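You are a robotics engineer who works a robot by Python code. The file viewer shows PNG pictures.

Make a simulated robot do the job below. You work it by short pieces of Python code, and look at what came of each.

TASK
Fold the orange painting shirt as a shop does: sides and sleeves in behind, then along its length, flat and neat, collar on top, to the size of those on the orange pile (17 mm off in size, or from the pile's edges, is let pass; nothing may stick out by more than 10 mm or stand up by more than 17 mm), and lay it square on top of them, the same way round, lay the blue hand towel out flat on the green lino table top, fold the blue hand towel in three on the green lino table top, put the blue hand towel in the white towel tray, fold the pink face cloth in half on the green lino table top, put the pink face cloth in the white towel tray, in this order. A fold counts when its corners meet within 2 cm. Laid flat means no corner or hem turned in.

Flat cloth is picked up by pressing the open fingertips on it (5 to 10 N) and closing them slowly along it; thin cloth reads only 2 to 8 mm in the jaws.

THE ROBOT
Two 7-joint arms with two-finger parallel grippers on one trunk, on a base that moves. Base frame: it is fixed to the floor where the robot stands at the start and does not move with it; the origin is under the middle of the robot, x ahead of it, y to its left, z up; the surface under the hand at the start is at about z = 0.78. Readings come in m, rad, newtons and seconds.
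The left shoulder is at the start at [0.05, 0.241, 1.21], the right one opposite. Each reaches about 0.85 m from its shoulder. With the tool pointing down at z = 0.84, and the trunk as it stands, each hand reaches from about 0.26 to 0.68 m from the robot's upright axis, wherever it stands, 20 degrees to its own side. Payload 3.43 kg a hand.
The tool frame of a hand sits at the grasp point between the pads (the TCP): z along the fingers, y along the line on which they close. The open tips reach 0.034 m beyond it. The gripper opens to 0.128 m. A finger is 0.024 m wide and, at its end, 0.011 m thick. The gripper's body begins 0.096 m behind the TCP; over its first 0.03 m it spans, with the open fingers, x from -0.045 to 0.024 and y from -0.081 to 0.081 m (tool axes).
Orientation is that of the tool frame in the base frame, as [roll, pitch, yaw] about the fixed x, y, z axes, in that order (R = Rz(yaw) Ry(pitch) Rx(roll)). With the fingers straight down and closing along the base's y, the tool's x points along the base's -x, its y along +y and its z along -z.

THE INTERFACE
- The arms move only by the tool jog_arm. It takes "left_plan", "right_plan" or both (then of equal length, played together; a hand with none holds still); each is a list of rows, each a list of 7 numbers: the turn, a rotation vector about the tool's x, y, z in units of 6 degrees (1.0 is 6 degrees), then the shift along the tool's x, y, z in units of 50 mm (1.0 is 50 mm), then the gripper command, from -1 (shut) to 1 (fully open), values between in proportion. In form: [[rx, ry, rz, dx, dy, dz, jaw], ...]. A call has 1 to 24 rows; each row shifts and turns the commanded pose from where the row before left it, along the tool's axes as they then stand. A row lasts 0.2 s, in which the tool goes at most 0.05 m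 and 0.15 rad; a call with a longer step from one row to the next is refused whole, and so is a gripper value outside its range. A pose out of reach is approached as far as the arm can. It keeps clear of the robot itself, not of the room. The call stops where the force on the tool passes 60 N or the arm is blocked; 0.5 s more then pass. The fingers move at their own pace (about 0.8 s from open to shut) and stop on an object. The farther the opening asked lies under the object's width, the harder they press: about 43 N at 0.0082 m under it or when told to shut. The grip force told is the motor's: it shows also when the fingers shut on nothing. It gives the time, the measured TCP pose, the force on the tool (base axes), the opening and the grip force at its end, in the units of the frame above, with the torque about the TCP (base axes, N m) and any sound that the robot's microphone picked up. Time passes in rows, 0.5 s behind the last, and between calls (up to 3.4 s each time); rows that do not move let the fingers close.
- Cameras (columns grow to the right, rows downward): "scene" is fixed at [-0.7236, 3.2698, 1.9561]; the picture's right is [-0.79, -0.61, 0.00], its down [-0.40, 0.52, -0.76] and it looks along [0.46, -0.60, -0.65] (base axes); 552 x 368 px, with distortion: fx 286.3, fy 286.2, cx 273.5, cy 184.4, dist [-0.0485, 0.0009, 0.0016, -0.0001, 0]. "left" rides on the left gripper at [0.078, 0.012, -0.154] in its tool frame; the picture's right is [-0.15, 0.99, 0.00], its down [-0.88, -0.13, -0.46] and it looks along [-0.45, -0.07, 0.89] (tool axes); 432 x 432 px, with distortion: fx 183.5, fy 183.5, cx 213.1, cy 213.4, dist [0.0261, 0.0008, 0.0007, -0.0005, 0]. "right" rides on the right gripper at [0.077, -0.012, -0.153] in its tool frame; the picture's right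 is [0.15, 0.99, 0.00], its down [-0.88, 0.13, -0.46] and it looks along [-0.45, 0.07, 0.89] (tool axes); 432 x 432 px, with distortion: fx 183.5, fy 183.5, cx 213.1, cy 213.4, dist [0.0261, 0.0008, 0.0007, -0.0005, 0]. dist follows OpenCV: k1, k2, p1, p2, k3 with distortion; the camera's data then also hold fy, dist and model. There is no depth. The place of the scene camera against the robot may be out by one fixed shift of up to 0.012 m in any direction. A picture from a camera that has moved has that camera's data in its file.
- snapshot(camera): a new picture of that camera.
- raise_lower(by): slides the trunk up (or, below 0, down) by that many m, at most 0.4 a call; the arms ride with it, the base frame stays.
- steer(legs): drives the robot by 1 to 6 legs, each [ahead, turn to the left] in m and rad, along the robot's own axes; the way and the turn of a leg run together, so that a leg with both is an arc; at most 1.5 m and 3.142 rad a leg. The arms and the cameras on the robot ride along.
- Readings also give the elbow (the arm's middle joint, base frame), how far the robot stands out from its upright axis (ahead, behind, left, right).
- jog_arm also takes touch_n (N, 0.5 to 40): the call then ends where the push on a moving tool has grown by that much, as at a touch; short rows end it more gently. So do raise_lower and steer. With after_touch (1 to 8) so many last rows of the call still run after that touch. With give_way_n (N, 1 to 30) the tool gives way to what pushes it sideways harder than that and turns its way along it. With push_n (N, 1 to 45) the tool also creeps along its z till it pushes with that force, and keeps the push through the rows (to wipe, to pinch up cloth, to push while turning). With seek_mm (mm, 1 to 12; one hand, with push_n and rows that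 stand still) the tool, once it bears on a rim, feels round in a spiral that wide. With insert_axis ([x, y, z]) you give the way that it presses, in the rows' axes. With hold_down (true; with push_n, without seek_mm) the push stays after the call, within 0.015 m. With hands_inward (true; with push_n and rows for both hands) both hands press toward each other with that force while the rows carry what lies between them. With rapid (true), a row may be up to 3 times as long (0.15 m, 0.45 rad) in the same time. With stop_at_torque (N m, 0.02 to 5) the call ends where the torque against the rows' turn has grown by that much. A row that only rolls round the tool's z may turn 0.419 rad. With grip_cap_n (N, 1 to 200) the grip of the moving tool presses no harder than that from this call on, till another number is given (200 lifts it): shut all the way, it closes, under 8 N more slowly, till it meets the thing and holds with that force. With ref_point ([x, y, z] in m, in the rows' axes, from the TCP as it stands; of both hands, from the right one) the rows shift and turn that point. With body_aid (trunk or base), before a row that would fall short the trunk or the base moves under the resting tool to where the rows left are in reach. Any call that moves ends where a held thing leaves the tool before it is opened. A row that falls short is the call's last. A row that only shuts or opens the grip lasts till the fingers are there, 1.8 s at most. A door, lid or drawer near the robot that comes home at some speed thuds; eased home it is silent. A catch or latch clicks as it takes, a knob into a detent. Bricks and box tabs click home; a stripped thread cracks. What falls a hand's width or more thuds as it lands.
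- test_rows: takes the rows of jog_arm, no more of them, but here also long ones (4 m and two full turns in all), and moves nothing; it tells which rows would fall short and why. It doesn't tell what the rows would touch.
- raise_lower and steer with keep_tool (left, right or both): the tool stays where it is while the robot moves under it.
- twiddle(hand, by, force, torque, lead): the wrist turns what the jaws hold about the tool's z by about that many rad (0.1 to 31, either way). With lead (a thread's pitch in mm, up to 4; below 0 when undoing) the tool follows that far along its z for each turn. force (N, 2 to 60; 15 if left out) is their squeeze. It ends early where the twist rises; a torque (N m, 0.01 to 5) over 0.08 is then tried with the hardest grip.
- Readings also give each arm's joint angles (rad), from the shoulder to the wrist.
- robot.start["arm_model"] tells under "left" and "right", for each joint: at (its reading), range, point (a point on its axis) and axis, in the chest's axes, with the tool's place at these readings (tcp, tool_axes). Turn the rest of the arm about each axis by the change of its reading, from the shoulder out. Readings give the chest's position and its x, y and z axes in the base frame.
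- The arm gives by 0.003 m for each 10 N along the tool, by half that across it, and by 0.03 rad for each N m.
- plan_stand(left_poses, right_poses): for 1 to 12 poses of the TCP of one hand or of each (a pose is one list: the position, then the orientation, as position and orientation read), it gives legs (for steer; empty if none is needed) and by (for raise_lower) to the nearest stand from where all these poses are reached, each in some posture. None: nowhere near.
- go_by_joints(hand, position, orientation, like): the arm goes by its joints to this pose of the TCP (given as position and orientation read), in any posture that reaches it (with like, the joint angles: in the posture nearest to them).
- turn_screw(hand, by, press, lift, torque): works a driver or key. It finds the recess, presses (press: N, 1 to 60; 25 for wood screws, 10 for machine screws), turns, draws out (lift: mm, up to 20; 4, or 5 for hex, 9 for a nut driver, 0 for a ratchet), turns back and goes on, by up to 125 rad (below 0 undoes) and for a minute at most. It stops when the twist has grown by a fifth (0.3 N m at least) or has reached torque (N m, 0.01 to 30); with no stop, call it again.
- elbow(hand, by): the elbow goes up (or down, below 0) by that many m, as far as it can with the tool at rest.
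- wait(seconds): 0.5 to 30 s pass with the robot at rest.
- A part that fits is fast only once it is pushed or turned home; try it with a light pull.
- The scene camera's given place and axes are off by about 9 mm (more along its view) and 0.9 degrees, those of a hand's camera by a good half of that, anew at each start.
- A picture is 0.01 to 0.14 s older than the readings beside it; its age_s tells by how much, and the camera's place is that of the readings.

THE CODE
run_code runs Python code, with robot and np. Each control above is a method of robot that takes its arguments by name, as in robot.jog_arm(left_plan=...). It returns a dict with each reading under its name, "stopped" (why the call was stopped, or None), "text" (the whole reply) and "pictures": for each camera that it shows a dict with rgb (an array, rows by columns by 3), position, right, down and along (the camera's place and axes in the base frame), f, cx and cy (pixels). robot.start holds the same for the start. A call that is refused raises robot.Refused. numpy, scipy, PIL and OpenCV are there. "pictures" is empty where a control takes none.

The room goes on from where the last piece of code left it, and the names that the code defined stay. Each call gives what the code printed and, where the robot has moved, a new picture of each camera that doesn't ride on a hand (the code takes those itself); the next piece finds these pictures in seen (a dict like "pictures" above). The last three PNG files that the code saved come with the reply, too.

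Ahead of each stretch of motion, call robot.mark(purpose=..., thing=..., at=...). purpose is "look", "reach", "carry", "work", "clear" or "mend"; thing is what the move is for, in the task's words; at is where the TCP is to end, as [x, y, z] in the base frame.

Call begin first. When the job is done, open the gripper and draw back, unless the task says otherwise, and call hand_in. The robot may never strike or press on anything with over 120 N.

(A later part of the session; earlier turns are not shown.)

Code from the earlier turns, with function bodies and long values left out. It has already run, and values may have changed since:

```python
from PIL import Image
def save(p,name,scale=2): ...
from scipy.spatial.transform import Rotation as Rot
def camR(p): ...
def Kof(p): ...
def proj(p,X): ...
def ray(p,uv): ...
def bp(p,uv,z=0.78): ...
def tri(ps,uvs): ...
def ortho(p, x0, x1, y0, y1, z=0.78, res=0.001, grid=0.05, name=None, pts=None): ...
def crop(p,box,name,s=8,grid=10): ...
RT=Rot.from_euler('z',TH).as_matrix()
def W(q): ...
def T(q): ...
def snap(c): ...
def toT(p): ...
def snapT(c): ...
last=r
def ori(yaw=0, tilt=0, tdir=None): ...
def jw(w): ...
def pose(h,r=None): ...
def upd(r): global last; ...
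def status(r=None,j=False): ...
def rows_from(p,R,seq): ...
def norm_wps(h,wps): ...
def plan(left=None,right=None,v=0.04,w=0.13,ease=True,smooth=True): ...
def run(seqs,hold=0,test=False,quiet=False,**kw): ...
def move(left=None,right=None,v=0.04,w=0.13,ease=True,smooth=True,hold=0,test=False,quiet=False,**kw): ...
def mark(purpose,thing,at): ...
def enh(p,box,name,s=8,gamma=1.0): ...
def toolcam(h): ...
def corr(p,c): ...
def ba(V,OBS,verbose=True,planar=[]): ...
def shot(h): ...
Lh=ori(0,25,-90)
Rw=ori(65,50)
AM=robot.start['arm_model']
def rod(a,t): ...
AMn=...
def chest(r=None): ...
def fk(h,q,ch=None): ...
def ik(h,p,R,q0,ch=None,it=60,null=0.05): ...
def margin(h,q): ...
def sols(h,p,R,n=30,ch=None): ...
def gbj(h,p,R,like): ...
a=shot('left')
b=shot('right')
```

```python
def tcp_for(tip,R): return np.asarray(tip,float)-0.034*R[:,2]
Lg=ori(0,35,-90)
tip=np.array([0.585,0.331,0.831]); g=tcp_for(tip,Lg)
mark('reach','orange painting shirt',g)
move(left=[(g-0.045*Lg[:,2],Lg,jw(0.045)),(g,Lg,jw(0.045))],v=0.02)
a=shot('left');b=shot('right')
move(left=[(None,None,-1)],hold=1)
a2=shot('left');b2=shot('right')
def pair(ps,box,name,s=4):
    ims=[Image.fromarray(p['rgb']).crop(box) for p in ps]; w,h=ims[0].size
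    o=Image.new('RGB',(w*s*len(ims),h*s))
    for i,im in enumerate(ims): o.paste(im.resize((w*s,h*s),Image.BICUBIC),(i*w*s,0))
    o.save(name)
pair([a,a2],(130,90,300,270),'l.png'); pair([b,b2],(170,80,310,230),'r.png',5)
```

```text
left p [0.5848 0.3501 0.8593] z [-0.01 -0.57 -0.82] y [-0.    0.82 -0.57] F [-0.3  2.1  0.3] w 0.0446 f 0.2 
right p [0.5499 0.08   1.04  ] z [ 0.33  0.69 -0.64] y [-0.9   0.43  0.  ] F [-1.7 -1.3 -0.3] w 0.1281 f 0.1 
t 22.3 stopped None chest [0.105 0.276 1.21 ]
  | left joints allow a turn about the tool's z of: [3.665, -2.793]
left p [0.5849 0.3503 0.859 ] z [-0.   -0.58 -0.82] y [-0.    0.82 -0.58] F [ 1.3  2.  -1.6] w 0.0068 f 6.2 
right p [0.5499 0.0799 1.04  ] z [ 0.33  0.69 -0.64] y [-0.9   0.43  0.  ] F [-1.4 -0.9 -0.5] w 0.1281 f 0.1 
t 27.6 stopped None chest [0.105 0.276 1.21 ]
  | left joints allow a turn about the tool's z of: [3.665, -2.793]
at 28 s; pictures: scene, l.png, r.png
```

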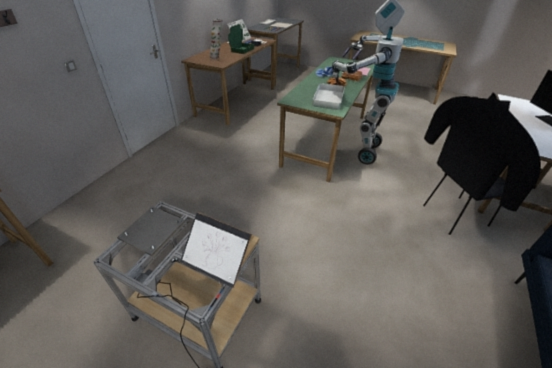

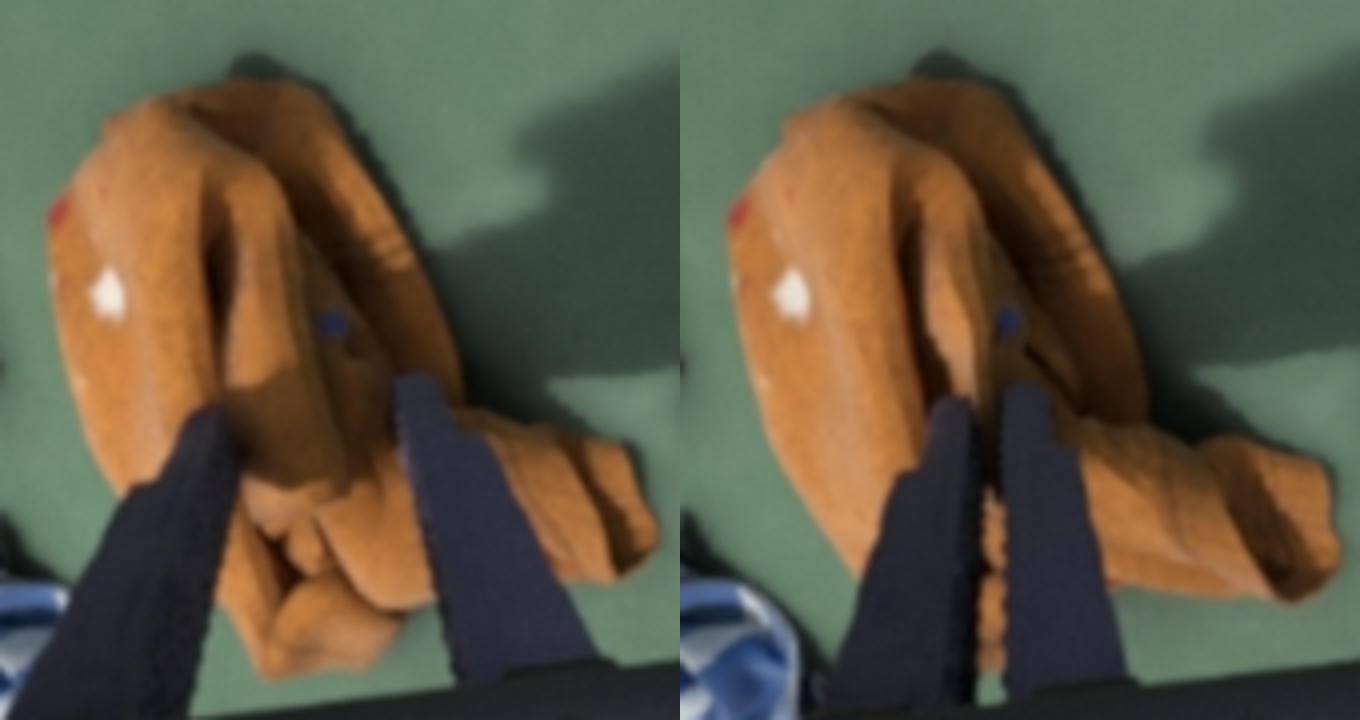

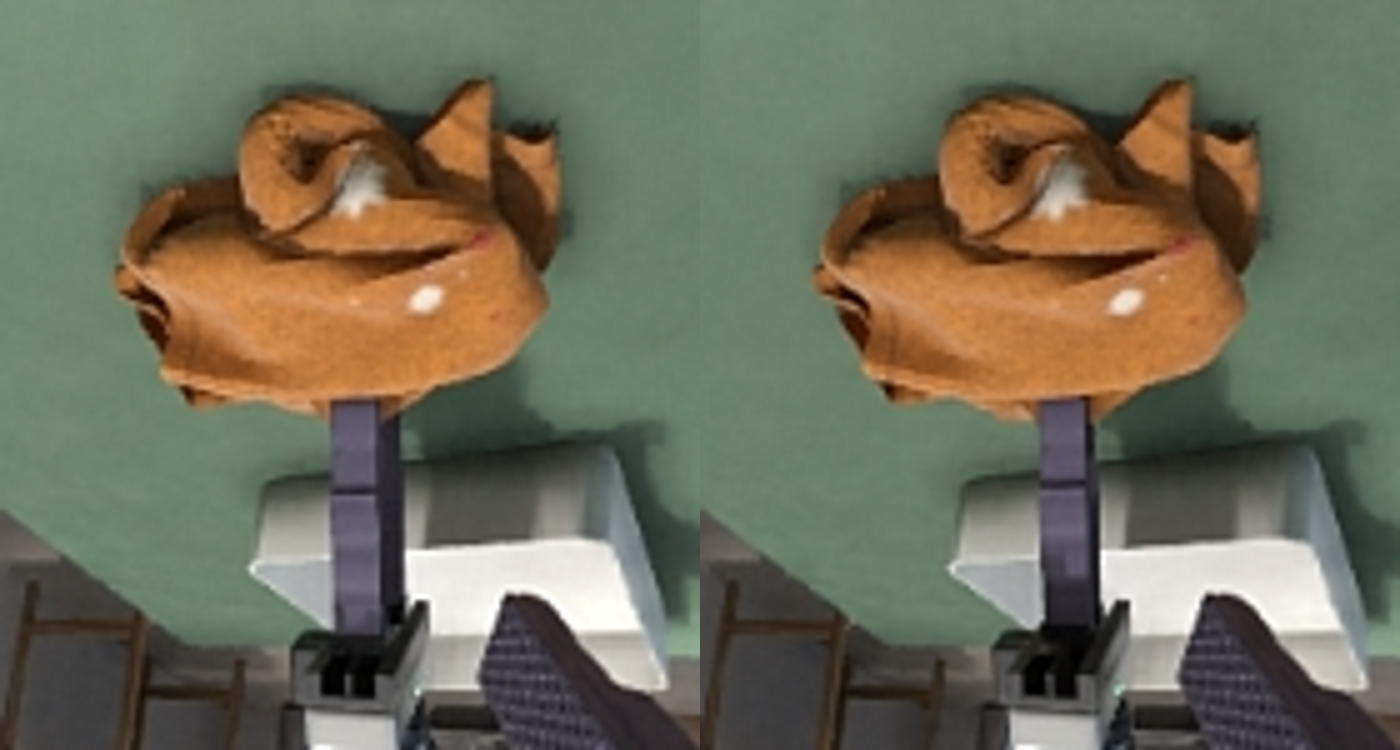

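```python
def simq(h,seq,q0=None):
    q=np.array(q0 if q0 is not None else last[h+'_joint angles']); worst=0; mm=9
    for p,R,j in seq:
        q,e,el=ik(h,p,R,q,it=20,null=0.02); worst=max(worst,e); mm=min(mm,margin(h,q))
    return q.round(2),round(worst,4),round(mm,2),el.round(2)
Lt=ori(-20,60,-55); Rv=ori(70,78)
s=plan(left=[([0.585,0.34,1.0],ori(-5,42,-80)),([0.60,0.36,1.32],Lt)],right=[([0.55,0.075,1.06],ori(67,60)),([0.55,0.07,1.11],Rv)],v=0.035)
for h in s: print(simq(h,s[h]))
t=run(s,test=True)
if 'every row' in t['text'] and 'short' not in t['text']:
    mark('work','orange painting shirt',[0.60,0.36,1.32])
    run(s,hold=3)
    a=shot('left');b=shot('right'); save(a,'l.png'); save(b,'r.png')
```

```text
(array([ 1.73,  0.81, -0.99,  1.83,  1.74, -1.17,  0.77]), np.float64(0.0), np.float64(0.57), array([0.37, 0.74, 1.26]))
(array([ 0.72,  1.51, -0.85,  2.  ,  2.84, -0.72, -1.49]), np.float64(0.0), np.float64(0.02), array([ 0.2 , -0.27,  1.19]))
TEST 15 every row is in reach
left p [0.5999 0.3586 1.3204] z [ 0.5  -0.71 -0.5 ] y [ 0.5   0.71 -0.49] F [-2.8  3.2 -2.3] w 0.0066 f 4.8 
right p [0.5501 0.0698 1.1097] z [ 0.33  0.92 -0.21] y [-0.94  0.34  0.  ] F [-2.1 -2.6 -0.6] w 0.1281 f 0.1 
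t 31.3 stopped None chest [0.105 0.276 1.209]
  | left joints allow a turn about the tool's z of: [3.665, -2.269] | right joints allow a turn about the tool's z of: [4.363, -2.094]
at 32 s; pictures: scene, l.png, r.png
```

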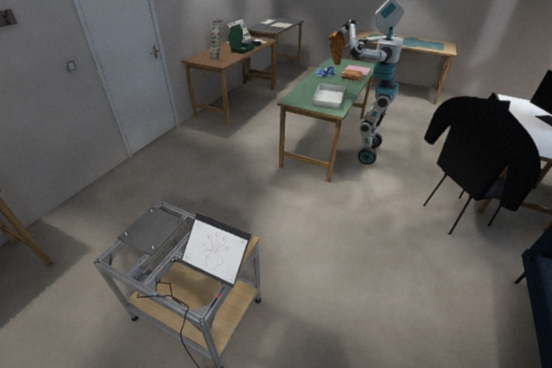

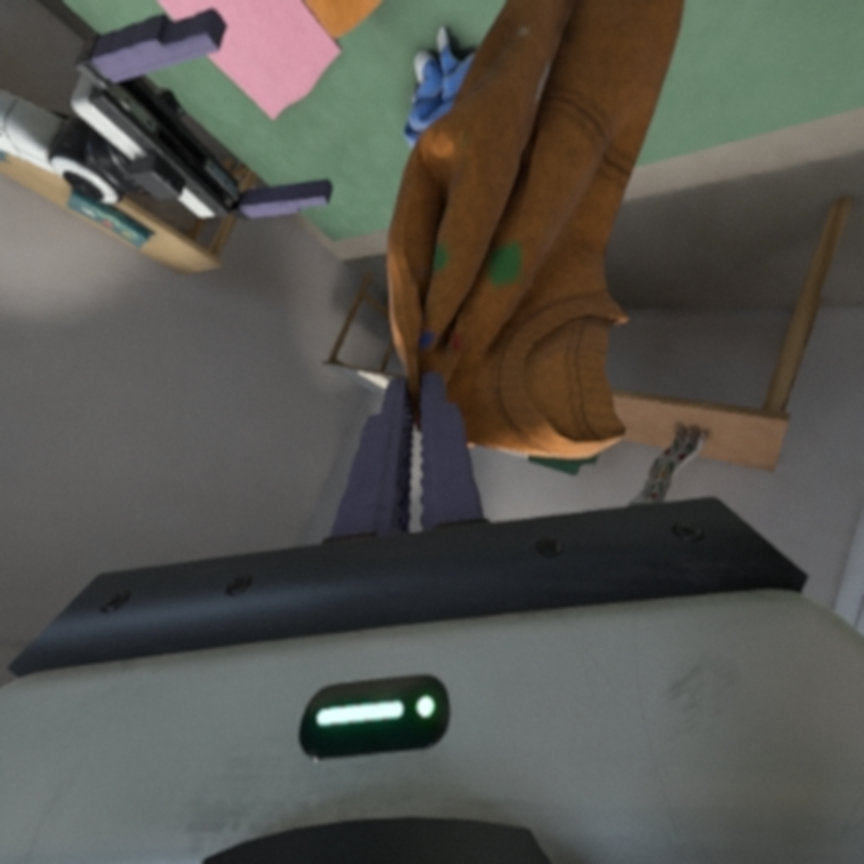

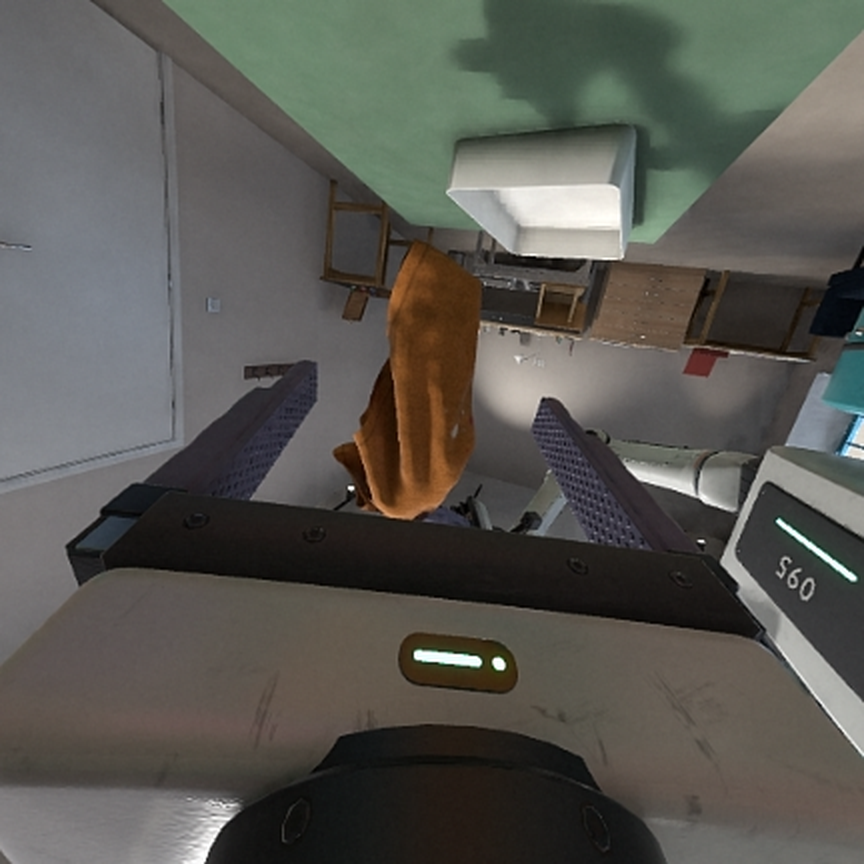

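```python
a=shot('left');b=shot('right'); sc=snapT('scene')
def rot180(name): Image.open(name).rotate(180).save(name)
def gam(p,g=0.6):
    q=dict(p); q['rgb']=(255*(p['rgb']/255.)**g).astype(np.uint8); return q
enh(gam(a),(170,0,360,250),'l.png',5)
enh(gam(b),(150,110,260,270),'r.png',7)
crop(gam(sc),(315,15,375,80),'s.png',14)
```

```text
at 33 s; pictures: l.png, r.png, s.png
```

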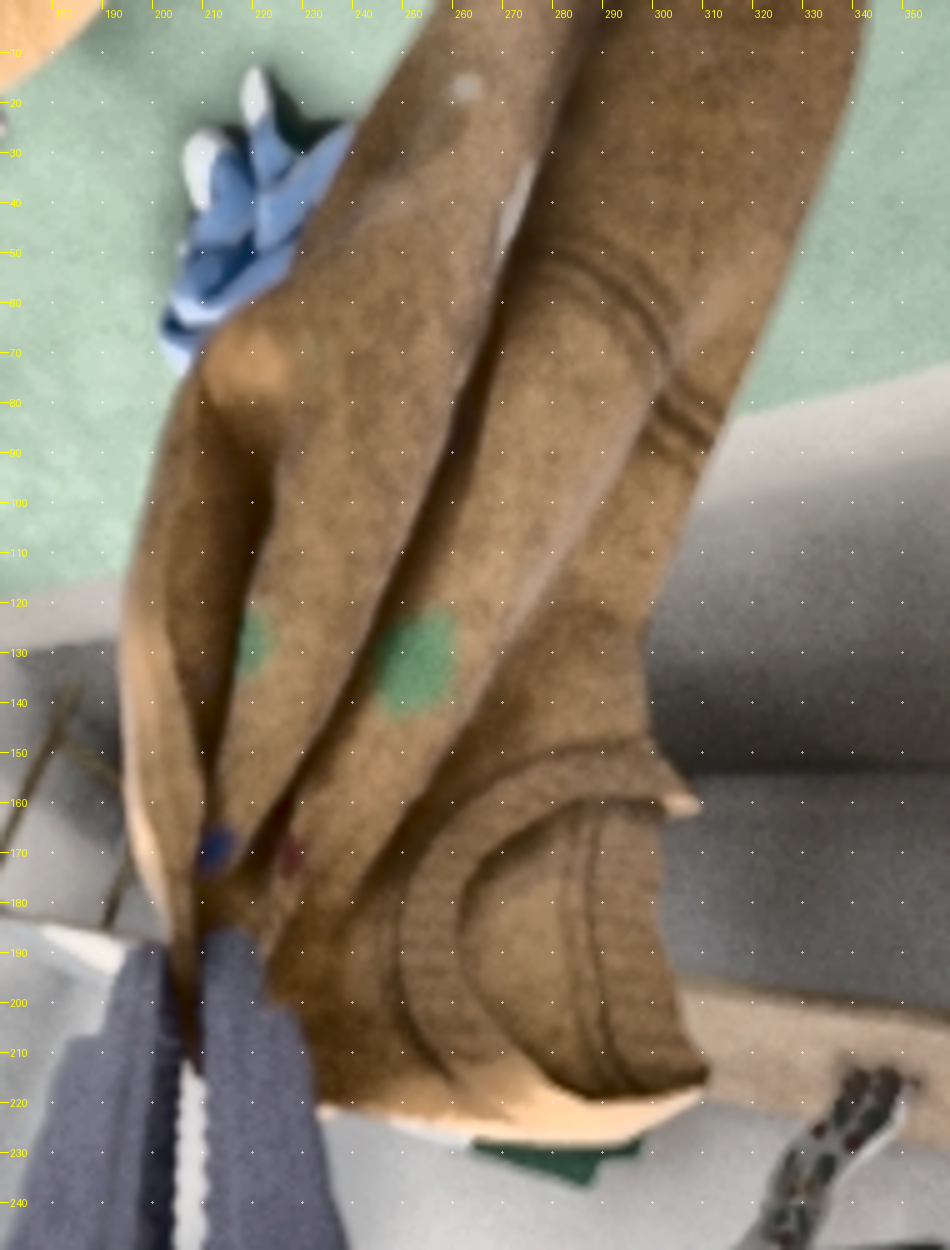

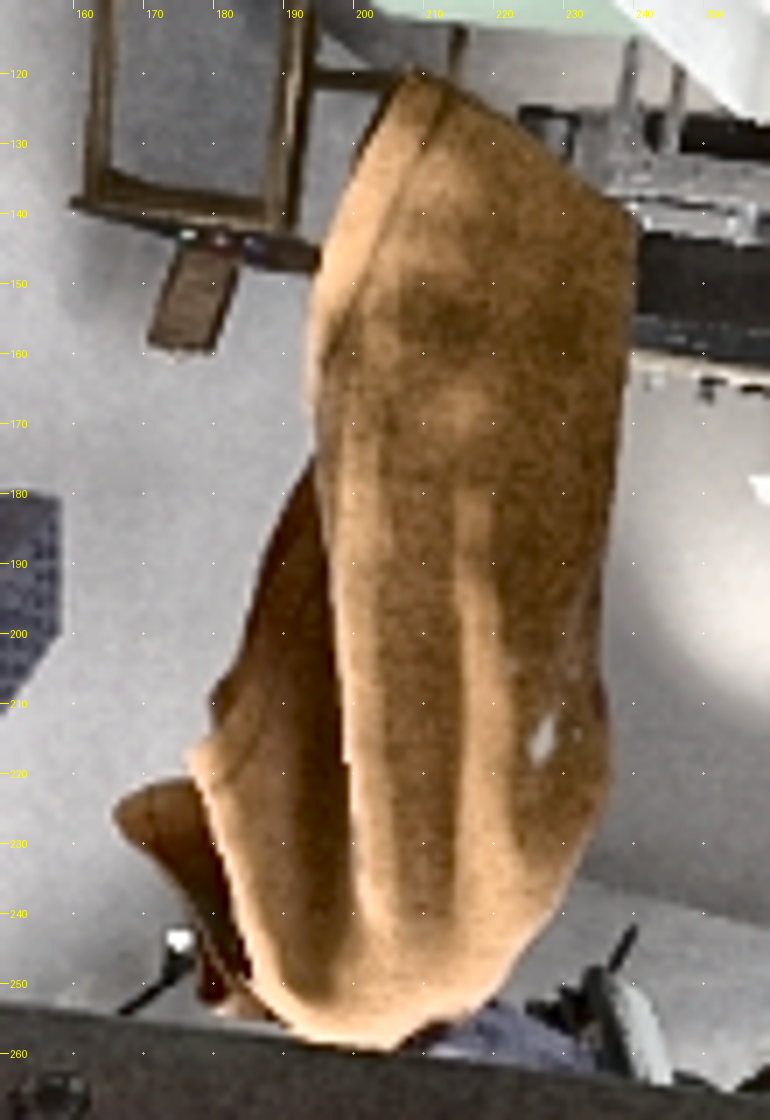

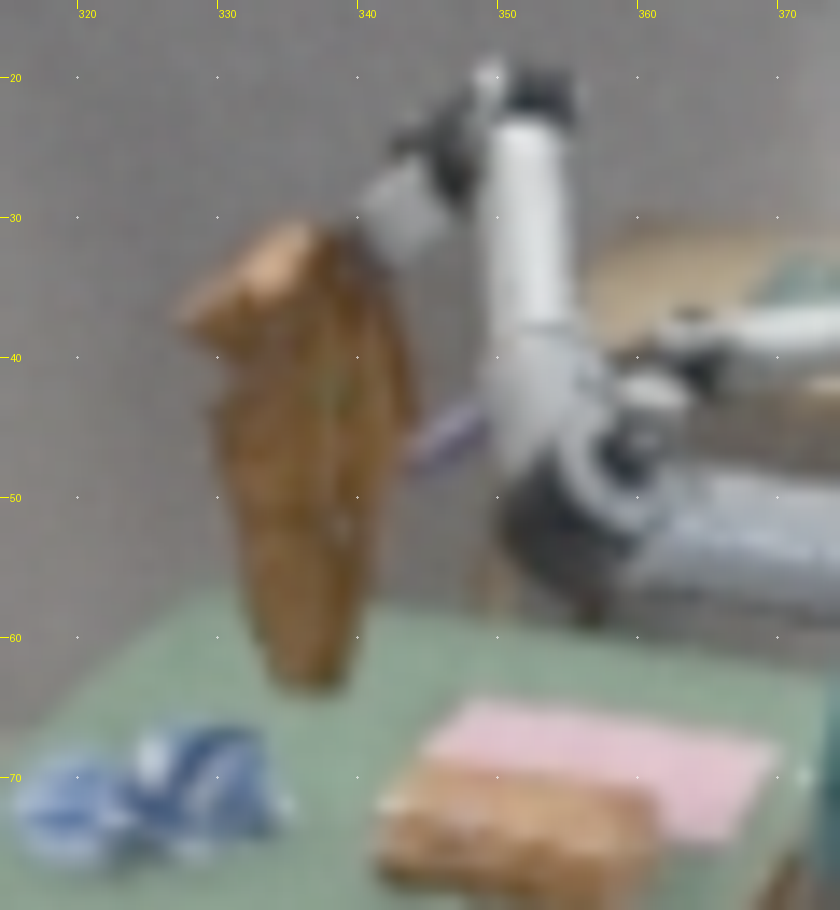

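```python
b0=b; a0=a
print(tri([b,sc],[(208,119),(335,64)]))
d=ray(b,(208,119))[0]
for t in [0.35,0.4,0.45]: print(b['position']+t*d)
R1=ori(45,70)
s=plan(right=[([0.55,0.21,1.01],R1)],v=0.035)
print(simq('right',s['right']))
t=run(s,test=True)
if 'short' not in t['text']:
    mark('reach','orange painting shirt',[0.55,0.21,1.01])
    run(s)
    a=shot('left');b=shot('right'); save(gam(b),'r.png'); save(gam(a),'l.png')
```

```text
(array([0.69048723, 0.35617964, 0.97891584]), [7.198649952012024, 1.616284244020885])
[0.62819404 0.22257548 0.9954416 ]
[0.64581537 0.26829488 0.9854804 ]
[0.6634367  0.31401427 0.97551919]
(array([ 0.55,  1.03, -0.96,  2.39,  0.32, -0.61,  0.75]), np.float64(0.0), np.float64(0.04), array([ 0.27, -0.22,  1.07]))
TEST 6 every row is in reach
left p [0.6    0.3586 1.3201] z [ 0.5  -0.71 -0.5 ] y [ 0.5   0.71 -0.5 ] F [-2.9  1.1  0.9] w 0.0066 f 5.3 
right p [0.5508 0.2109 1.01  ] z [ 0.67  0.67 -0.34] y [-0.71  0.71 -0.  ] F [-1.2 -2.4  0.6] w 0.1281 f 0.1 
t 37.0 stopped None chest [0.105 0.276 1.21 ]
  | right joints allow a turn about the tool's z of: [2.094, -5.061]
at 37 s; pictures: scene, r.png, l.png
```

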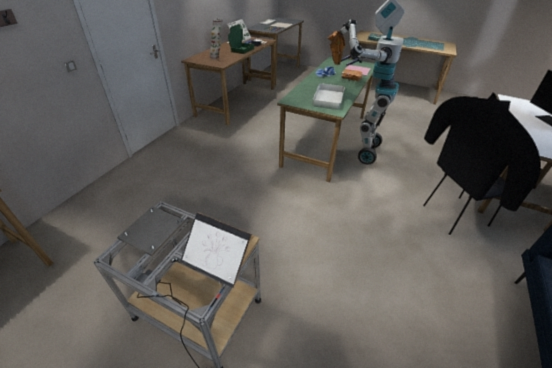

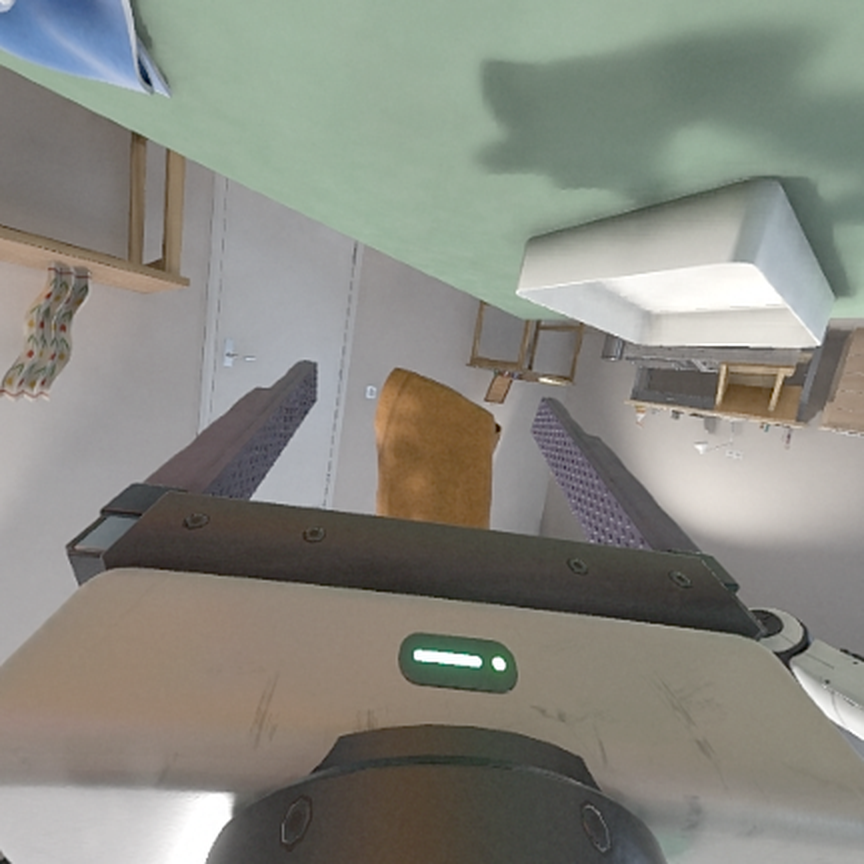

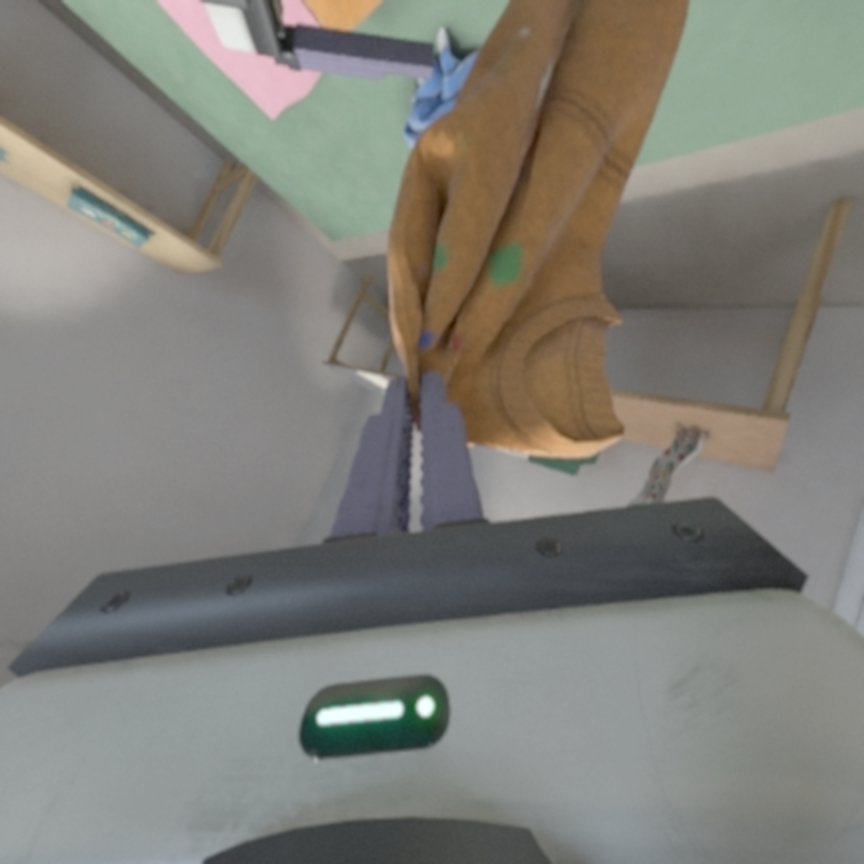

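```python
b=shot('right')
enh(gam(b),(175,175,265,268),'r.png',10)
print(tri([b0,b],[(208,119),(198,183.5)]))
print(tri([b0,b],[(239,140),(247,208)]))
status(j=True)
```

```text
(array([0.64932883, 0.27714619, 0.98328105]), [0.16962949696851293, 0.17754846634736485])
(array([0.59143331, 0.33749245, 1.00820853]), [0.9449436352914888, 1.2350129219826782])
left p [0.6    0.3586 1.3201] z [ 0.5  -0.71 -0.5 ] y [ 0.5   0.71 -0.5 ] F [-2.9  1.1  0.9] w 0.0066 f 5.3 ('q', [1.791, 0.829, -1.07, 1.829, 1.77, -1.126, 0.771], 'elb', array([0.36, 0.74, 1.27]))
right p [0.5508 0.2109 1.01  ] z [ 0.67  0.67 -0.34] y [-0.71  0.71 -0.  ] F [-1.2 -2.4  0.6] w 0.1281 f 0.1 ('q', [0.112, 0.667, -0.428, 2.382, 0.627, -0.831, 0.115], 'elb', array([ 0.21, -0.15,  0.96]))
t 37.0 stopped None chest [0.105 0.276 1.21 ]
  | right joints allow a turn about the tool's z of: [2.094, -5.061]
at 37 s; pictures: r.png
```

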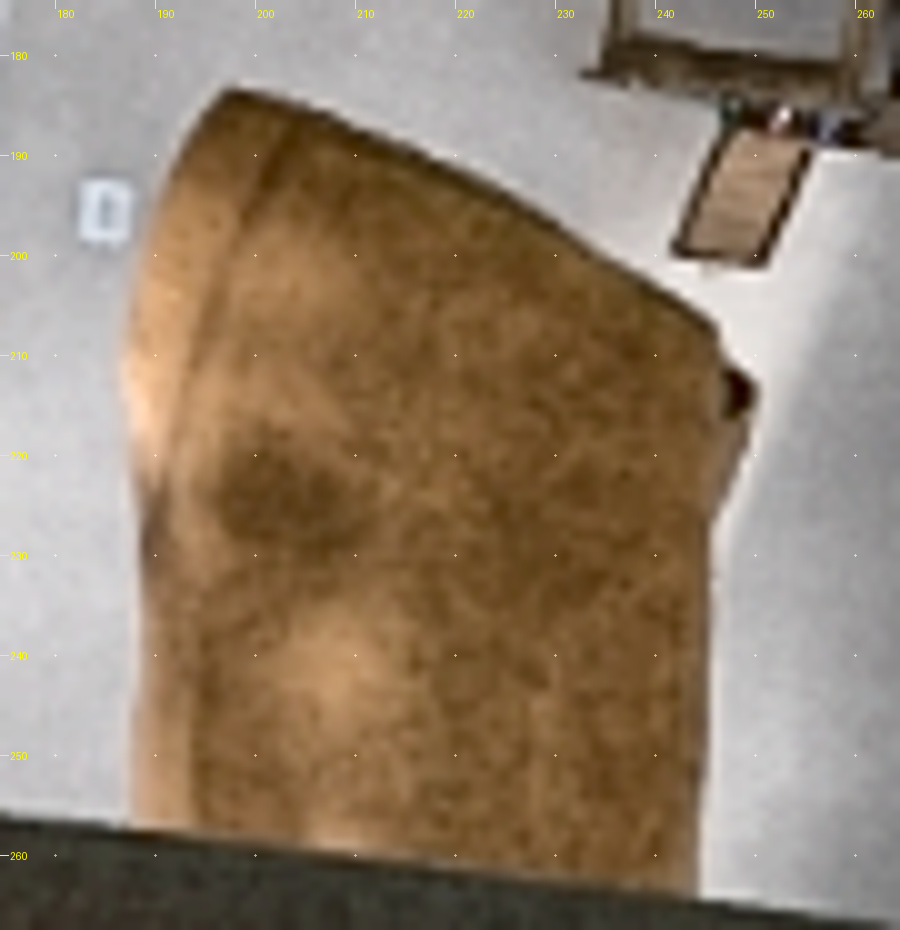

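```python
def Rz(d): return Rot.from_euler('z',d,degrees=True).as_matrix()
Lt2=Rz(-40)@Lt
R2=ori(92,78)
s=plan(left=[(tcp_for([0.60,0.37,1.32],Lt2),Lt2)],right=[([0.585,0.20,1.03],R2,jw(0.07))],v=0.03,w=0.09)
for h in s: print(simq(h,s[h]))
t=run(s,test=True)
if 'short' not in t['text']:
    mark('reach','orange painting shirt',[0.585,0.20,1.03])
    run(s,hold=4)
    a=shot('left');b=shot('right'); save(gam(b),'r.png'); save(gam(a),'l.png')
```

```text
(array([ 1.7 ,  0.59, -0.86,  1.12,  2.24, -1.69, -0.16]), np.float64(0.0), np.float64(0.32), array([0.41, 0.68, 1.26]))
(array([ 0.6 ,  0.65, -0.5 ,  1.58,  2.08, -1.25, -1.21]), np.float64(0.0), np.float64(0.16), array([ 0.32, -0.14,  1.01]))
TEST 11 every row is in reach
left p [0.6021 0.3986 1.3369] z [-0.08 -0.86 -0.5 ] y [ 0.84  0.21 -0.49] F [-2.   2.   0.3] w 0.0065 f 4.5 
right p [0.5845 0.1992 1.0304] z [-0.03  0.98 -0.21] y [-1.   -0.03  0.  ] F [-2.8 -0.9 -0.7] w 0.0696 f 0.1 
t 40.1 stopped None chest [0.105 0.276 1.209]
  | left joints allow a turn about the tool's z of: [2.967, -3.491] | right joints allow a turn about the tool's z of: [4.538, -1.92]
at 41 s; pictures: scene, r.png, l.png
```

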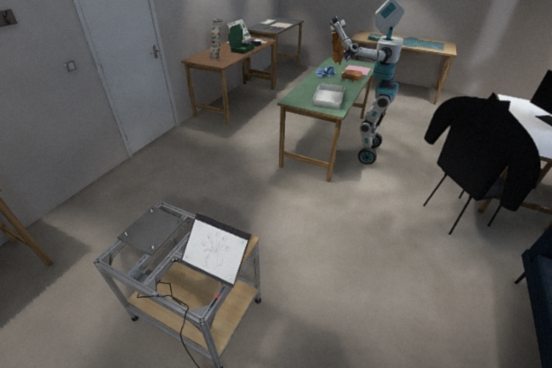

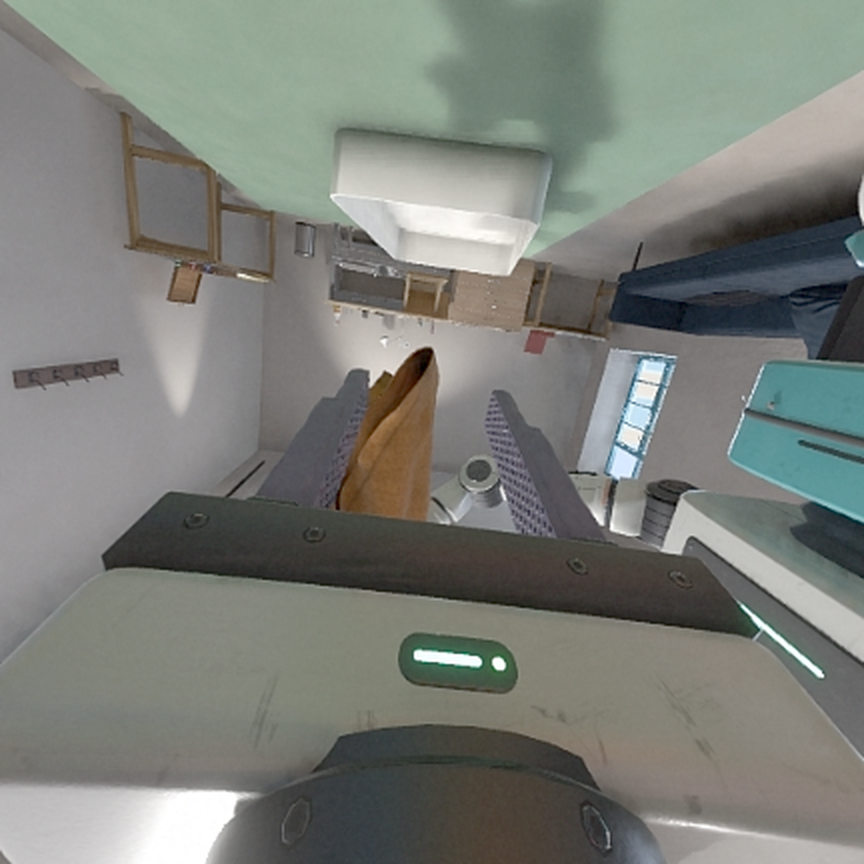

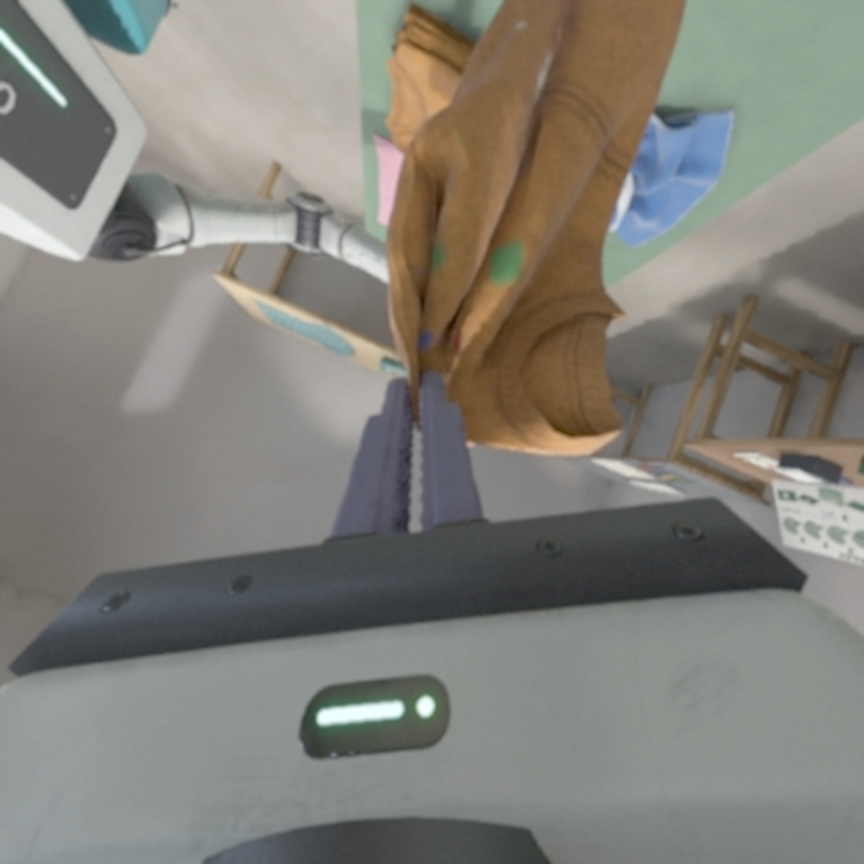

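```python
bs=[shot('right') for i in range(3)]
b=bs[-1]
enh(gam(b),(165,160,255,265),'r.png',9)
pair([gam(x) for x in bs],(165,160,255,265),'l.png',5)
pl,Rl=pose('left'); 
p_old=np.array([0.6,0.3586,1.3201]); X=pl+Rz(-40)@(np.array([0.6493,0.2771,0.9833])-p_old); print(X,proj(b,X))
d=ray(b,(215,174))[0]; t=(X[1]-b['position'][1])/d[1]; print(b['position']+t*d)
```

```text
[0.58748987 0.30450672 1.0001    ] [[210.46145149 172.94227948]]
[0.58061043 0.30450672 1.00061461]
at 42 s; pictures: r.png, l.png
```

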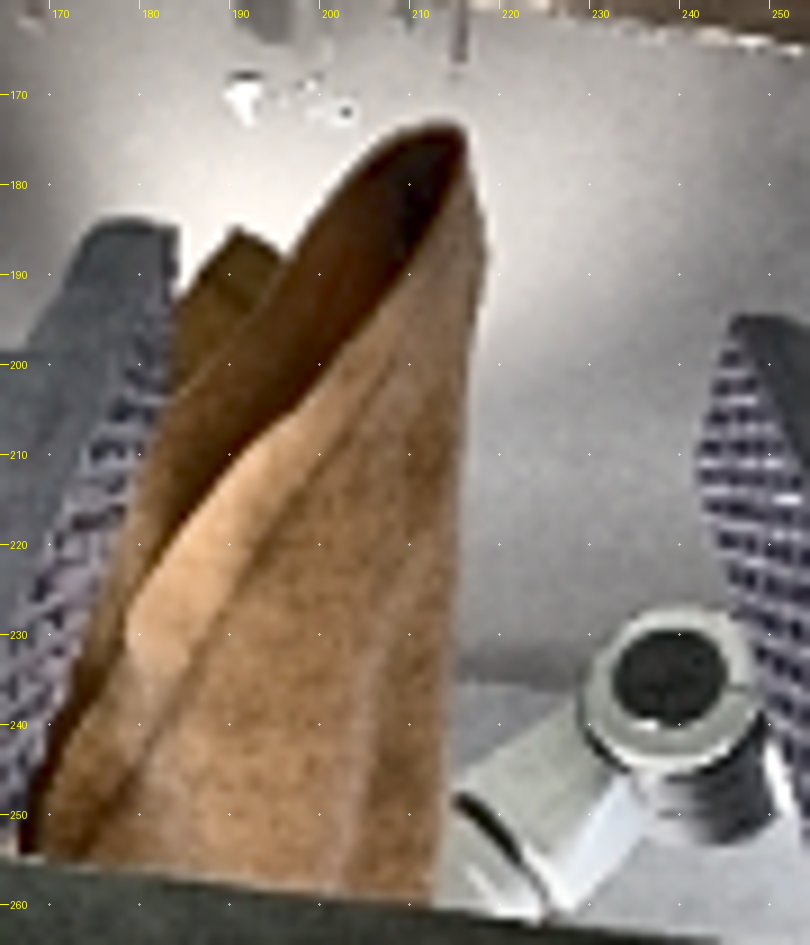

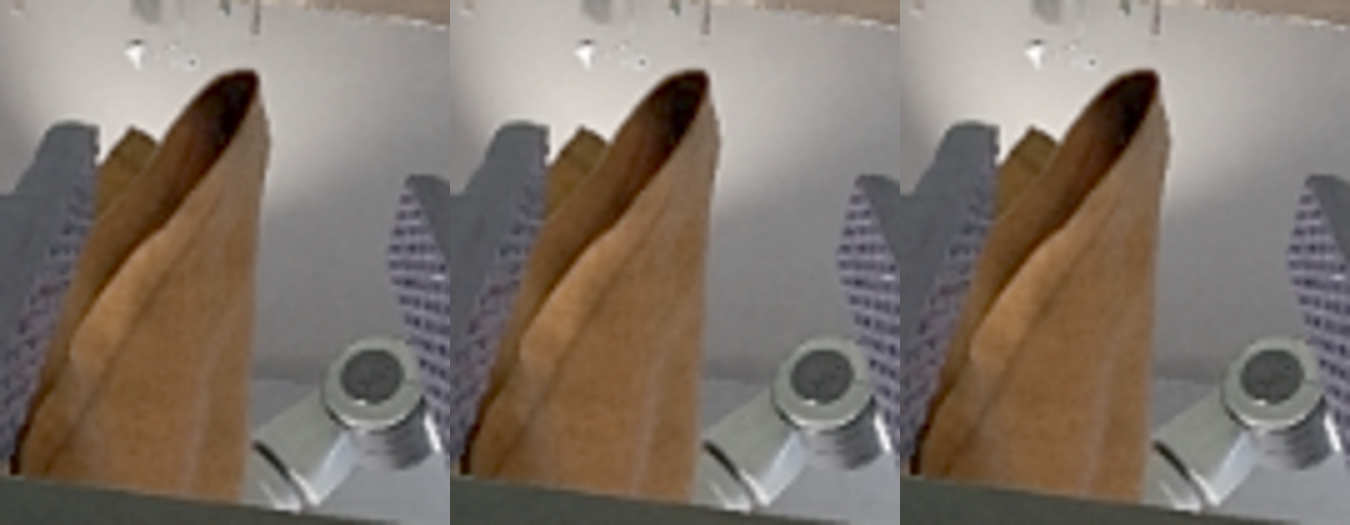

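```python
R3=ori(92,84)
g=tcp_for([0.590,0.329,1.020],R3)
mark('reach','orange painting shirt',g)
move(right=[(g-0.04*R3[:,2],R3),(g,R3)],v=0.025,quiet=True)
b1=shot('right')
move(right=[(None,None,-1)],hold=1)
b2=shot('right')
pair([gam(b1),gam(b2)],(140,130,290,270),'r.png',5)
```

```text
left p [0.6021 0.3987 1.3369] z [-0.08 -0.86 -0.5 ] y [ 0.84  0.21 -0.49] F [-1.8  0.5  0.5] w 0.0065 f 4.3 
right p [0.5918 0.2954 1.0233] z [-0.04  0.99 -0.11] y [-1.   -0.04  0.  ] F [-2.3 -3.4 -1. ] w 0.0026 f 43.0 
t 45.4 stopped None chest [0.105 0.276 1.21 ]
  | right joints allow a turn about the tool's z of: [4.712, -1.745]
at 46 s; pictures: scene, r.png
```

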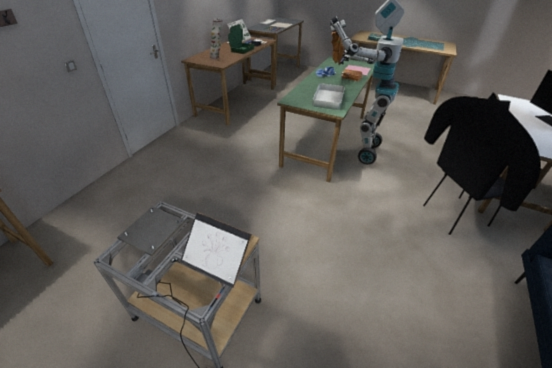

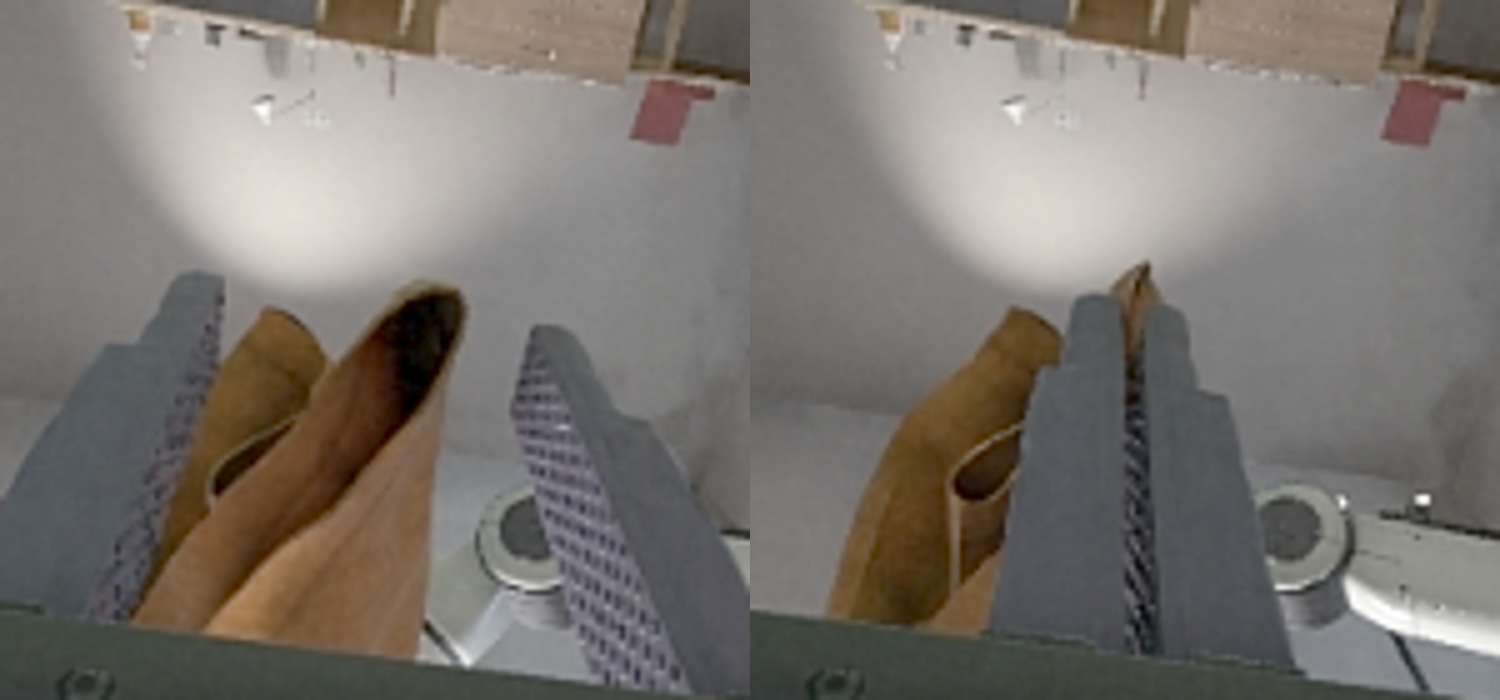

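```python
La=ori(-90,60); Ra=ori(90,55)
s=plan(left=[(tcp_for([0.60,0.45,1.29],La),La),(tcp_for([0.60,0.49,1.20],La),La)],right=[(tcp_for([0.60,0.26,1.13],ori(90,70)),ori(90,70)),(tcp_for([0.60,0.25,1.29],Ra),Ra)],v=0.035)
for h in s: print(simq(h,s[h]))
t=run(s,test=True)
if 'short' not in t['text']:
    mark('work','orange painting shirt',tcp_for([0.60,0.25,1.29],Ra))
    run(s,hold=3)
    a=shot('left');b=shot('right'); save(gam(b),'r.png'); save(gam(a),'l.png'); crop(gam(snapT('scene')),(315,15,375,80),'s.png',12)
```

```text
(array([ 1.39,  0.93, -0.82,  1.29,  2.28, -1.66, -1.  ]), np.float64(0.0), np.float64(0.28), array([0.34, 0.76, 1.19]))
(array([ 1.59,  0.53, -0.74,  1.36,  1.99, -1.6 , -0.51]), np.float64(0.0), np.float64(0.41), array([ 0.44, -0.1 ,  1.23]))
TEST 11 every row is in reach
left p [0.6005 0.5196 1.2168] z [-0.   -0.87 -0.5 ] y [ 1.  0. -0.] F [-3.4  0.2  0.4] w 0.0046 f 42.4 
right p [0.5988 0.2231 1.3093] z [ 0.01  0.82 -0.57] y [-1.    0.01 -0.  ] F [-0.6  0.7 -1.9] w 0.0026 f 42.7 
t 48.8 stopped None chest [0.105 0.276 1.208]
  | left joints allow a turn about the tool's z of: [2.094, -4.189] | right joints allow a turn about the tool's z of: [3.665, -2.443]
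at 50 s; pictures: scene, r.png, l.png, s.png
```

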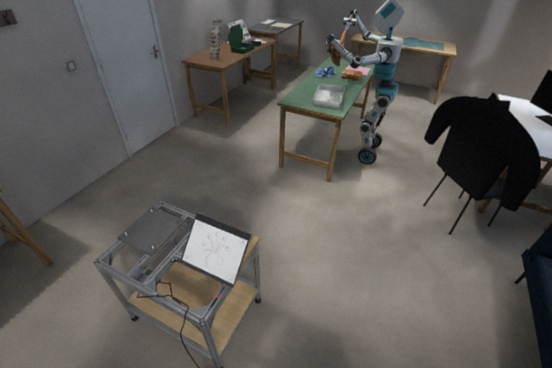

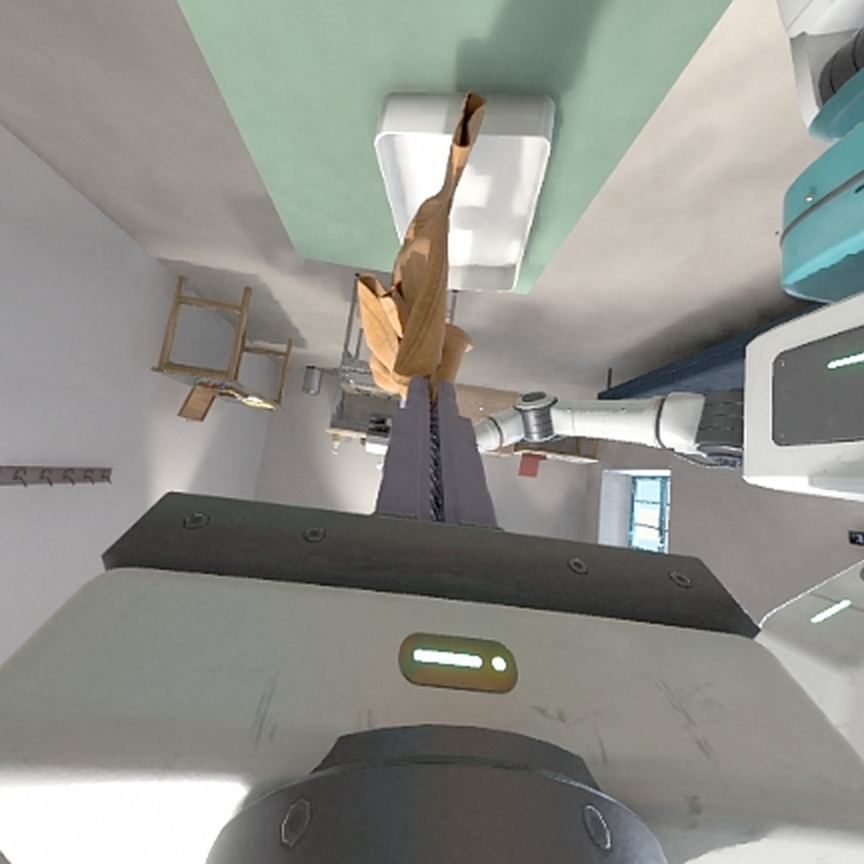

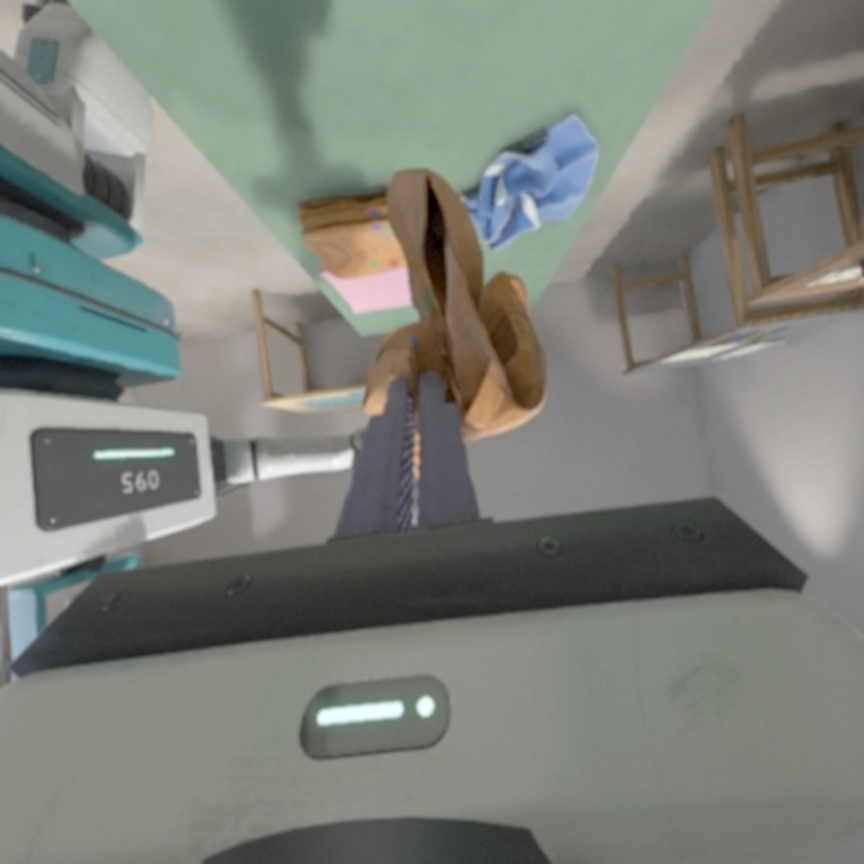

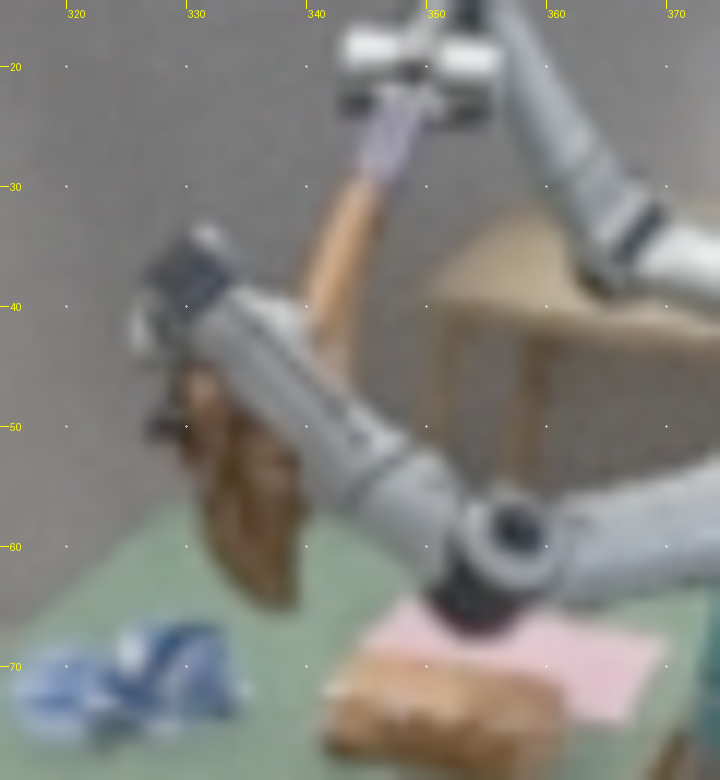

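```python
Lb=ori(-90,78); Rb=ori(90,58)
s=plan(left=[(tcp_for([0.585,0.54,1.10],Lb),Lb,jw(0.09))],right=[(tcp_for([0.60,0.27,1.36],Rb),Rb)],v=0.025)
for h in s: print(simq(h,s[h]))
t=run(s,test=True)
if 'short' not in t['text']:
    mark('reach','orange painting shirt',tcp_for([0.585,0.54,1.10],Lb))
    move(left=[(None,None,jw(0.09))],quiet=True)
    run(s,hold=5)
    a=shot('left');b=shot('right'); save(gam(b),'r.png'); save(gam(a),'l.png'); sc=snapT('scene'); crop(gam(sc),(315,15,375,90),'s.png',12)
```

```text
(array([ 0.87,  1.  , -0.58,  1.22,  2.47, -1.64, -1.38]), np.float64(0.0), np.float64(0.34), array([0.29, 0.78, 1.11]))
(array([ 1.76,  0.44, -0.79,  1.18,  2.05, -1.6 , -0.5 ]), np.float64(0.0), np.float64(0.4), array([ 0.44, -0.08,  1.28]))
TEST 6 every row is in reach
left p [0.5854 0.5733 1.1072] z [ 0.   -0.98 -0.21] y [1.   0.   0.01] F [-2.6  4.4 -0.9] w 0.0904 f 0.0 
right p [0.6003 0.2414 1.3782] z [-0.    0.85 -0.53] y [-1. -0.  0.] F [-1.  -2.3 -0.9] w 0.0026 f 42.5 
t 53.8 stopped None chest [0.105 0.276 1.21 ]
  | left joints allow a turn about the tool's z of: [1.745, -4.538] | right joints allow a turn about the tool's z of: [3.665, -2.443]
at 56 s; pictures: scene, r.png, l.png, s.png
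```

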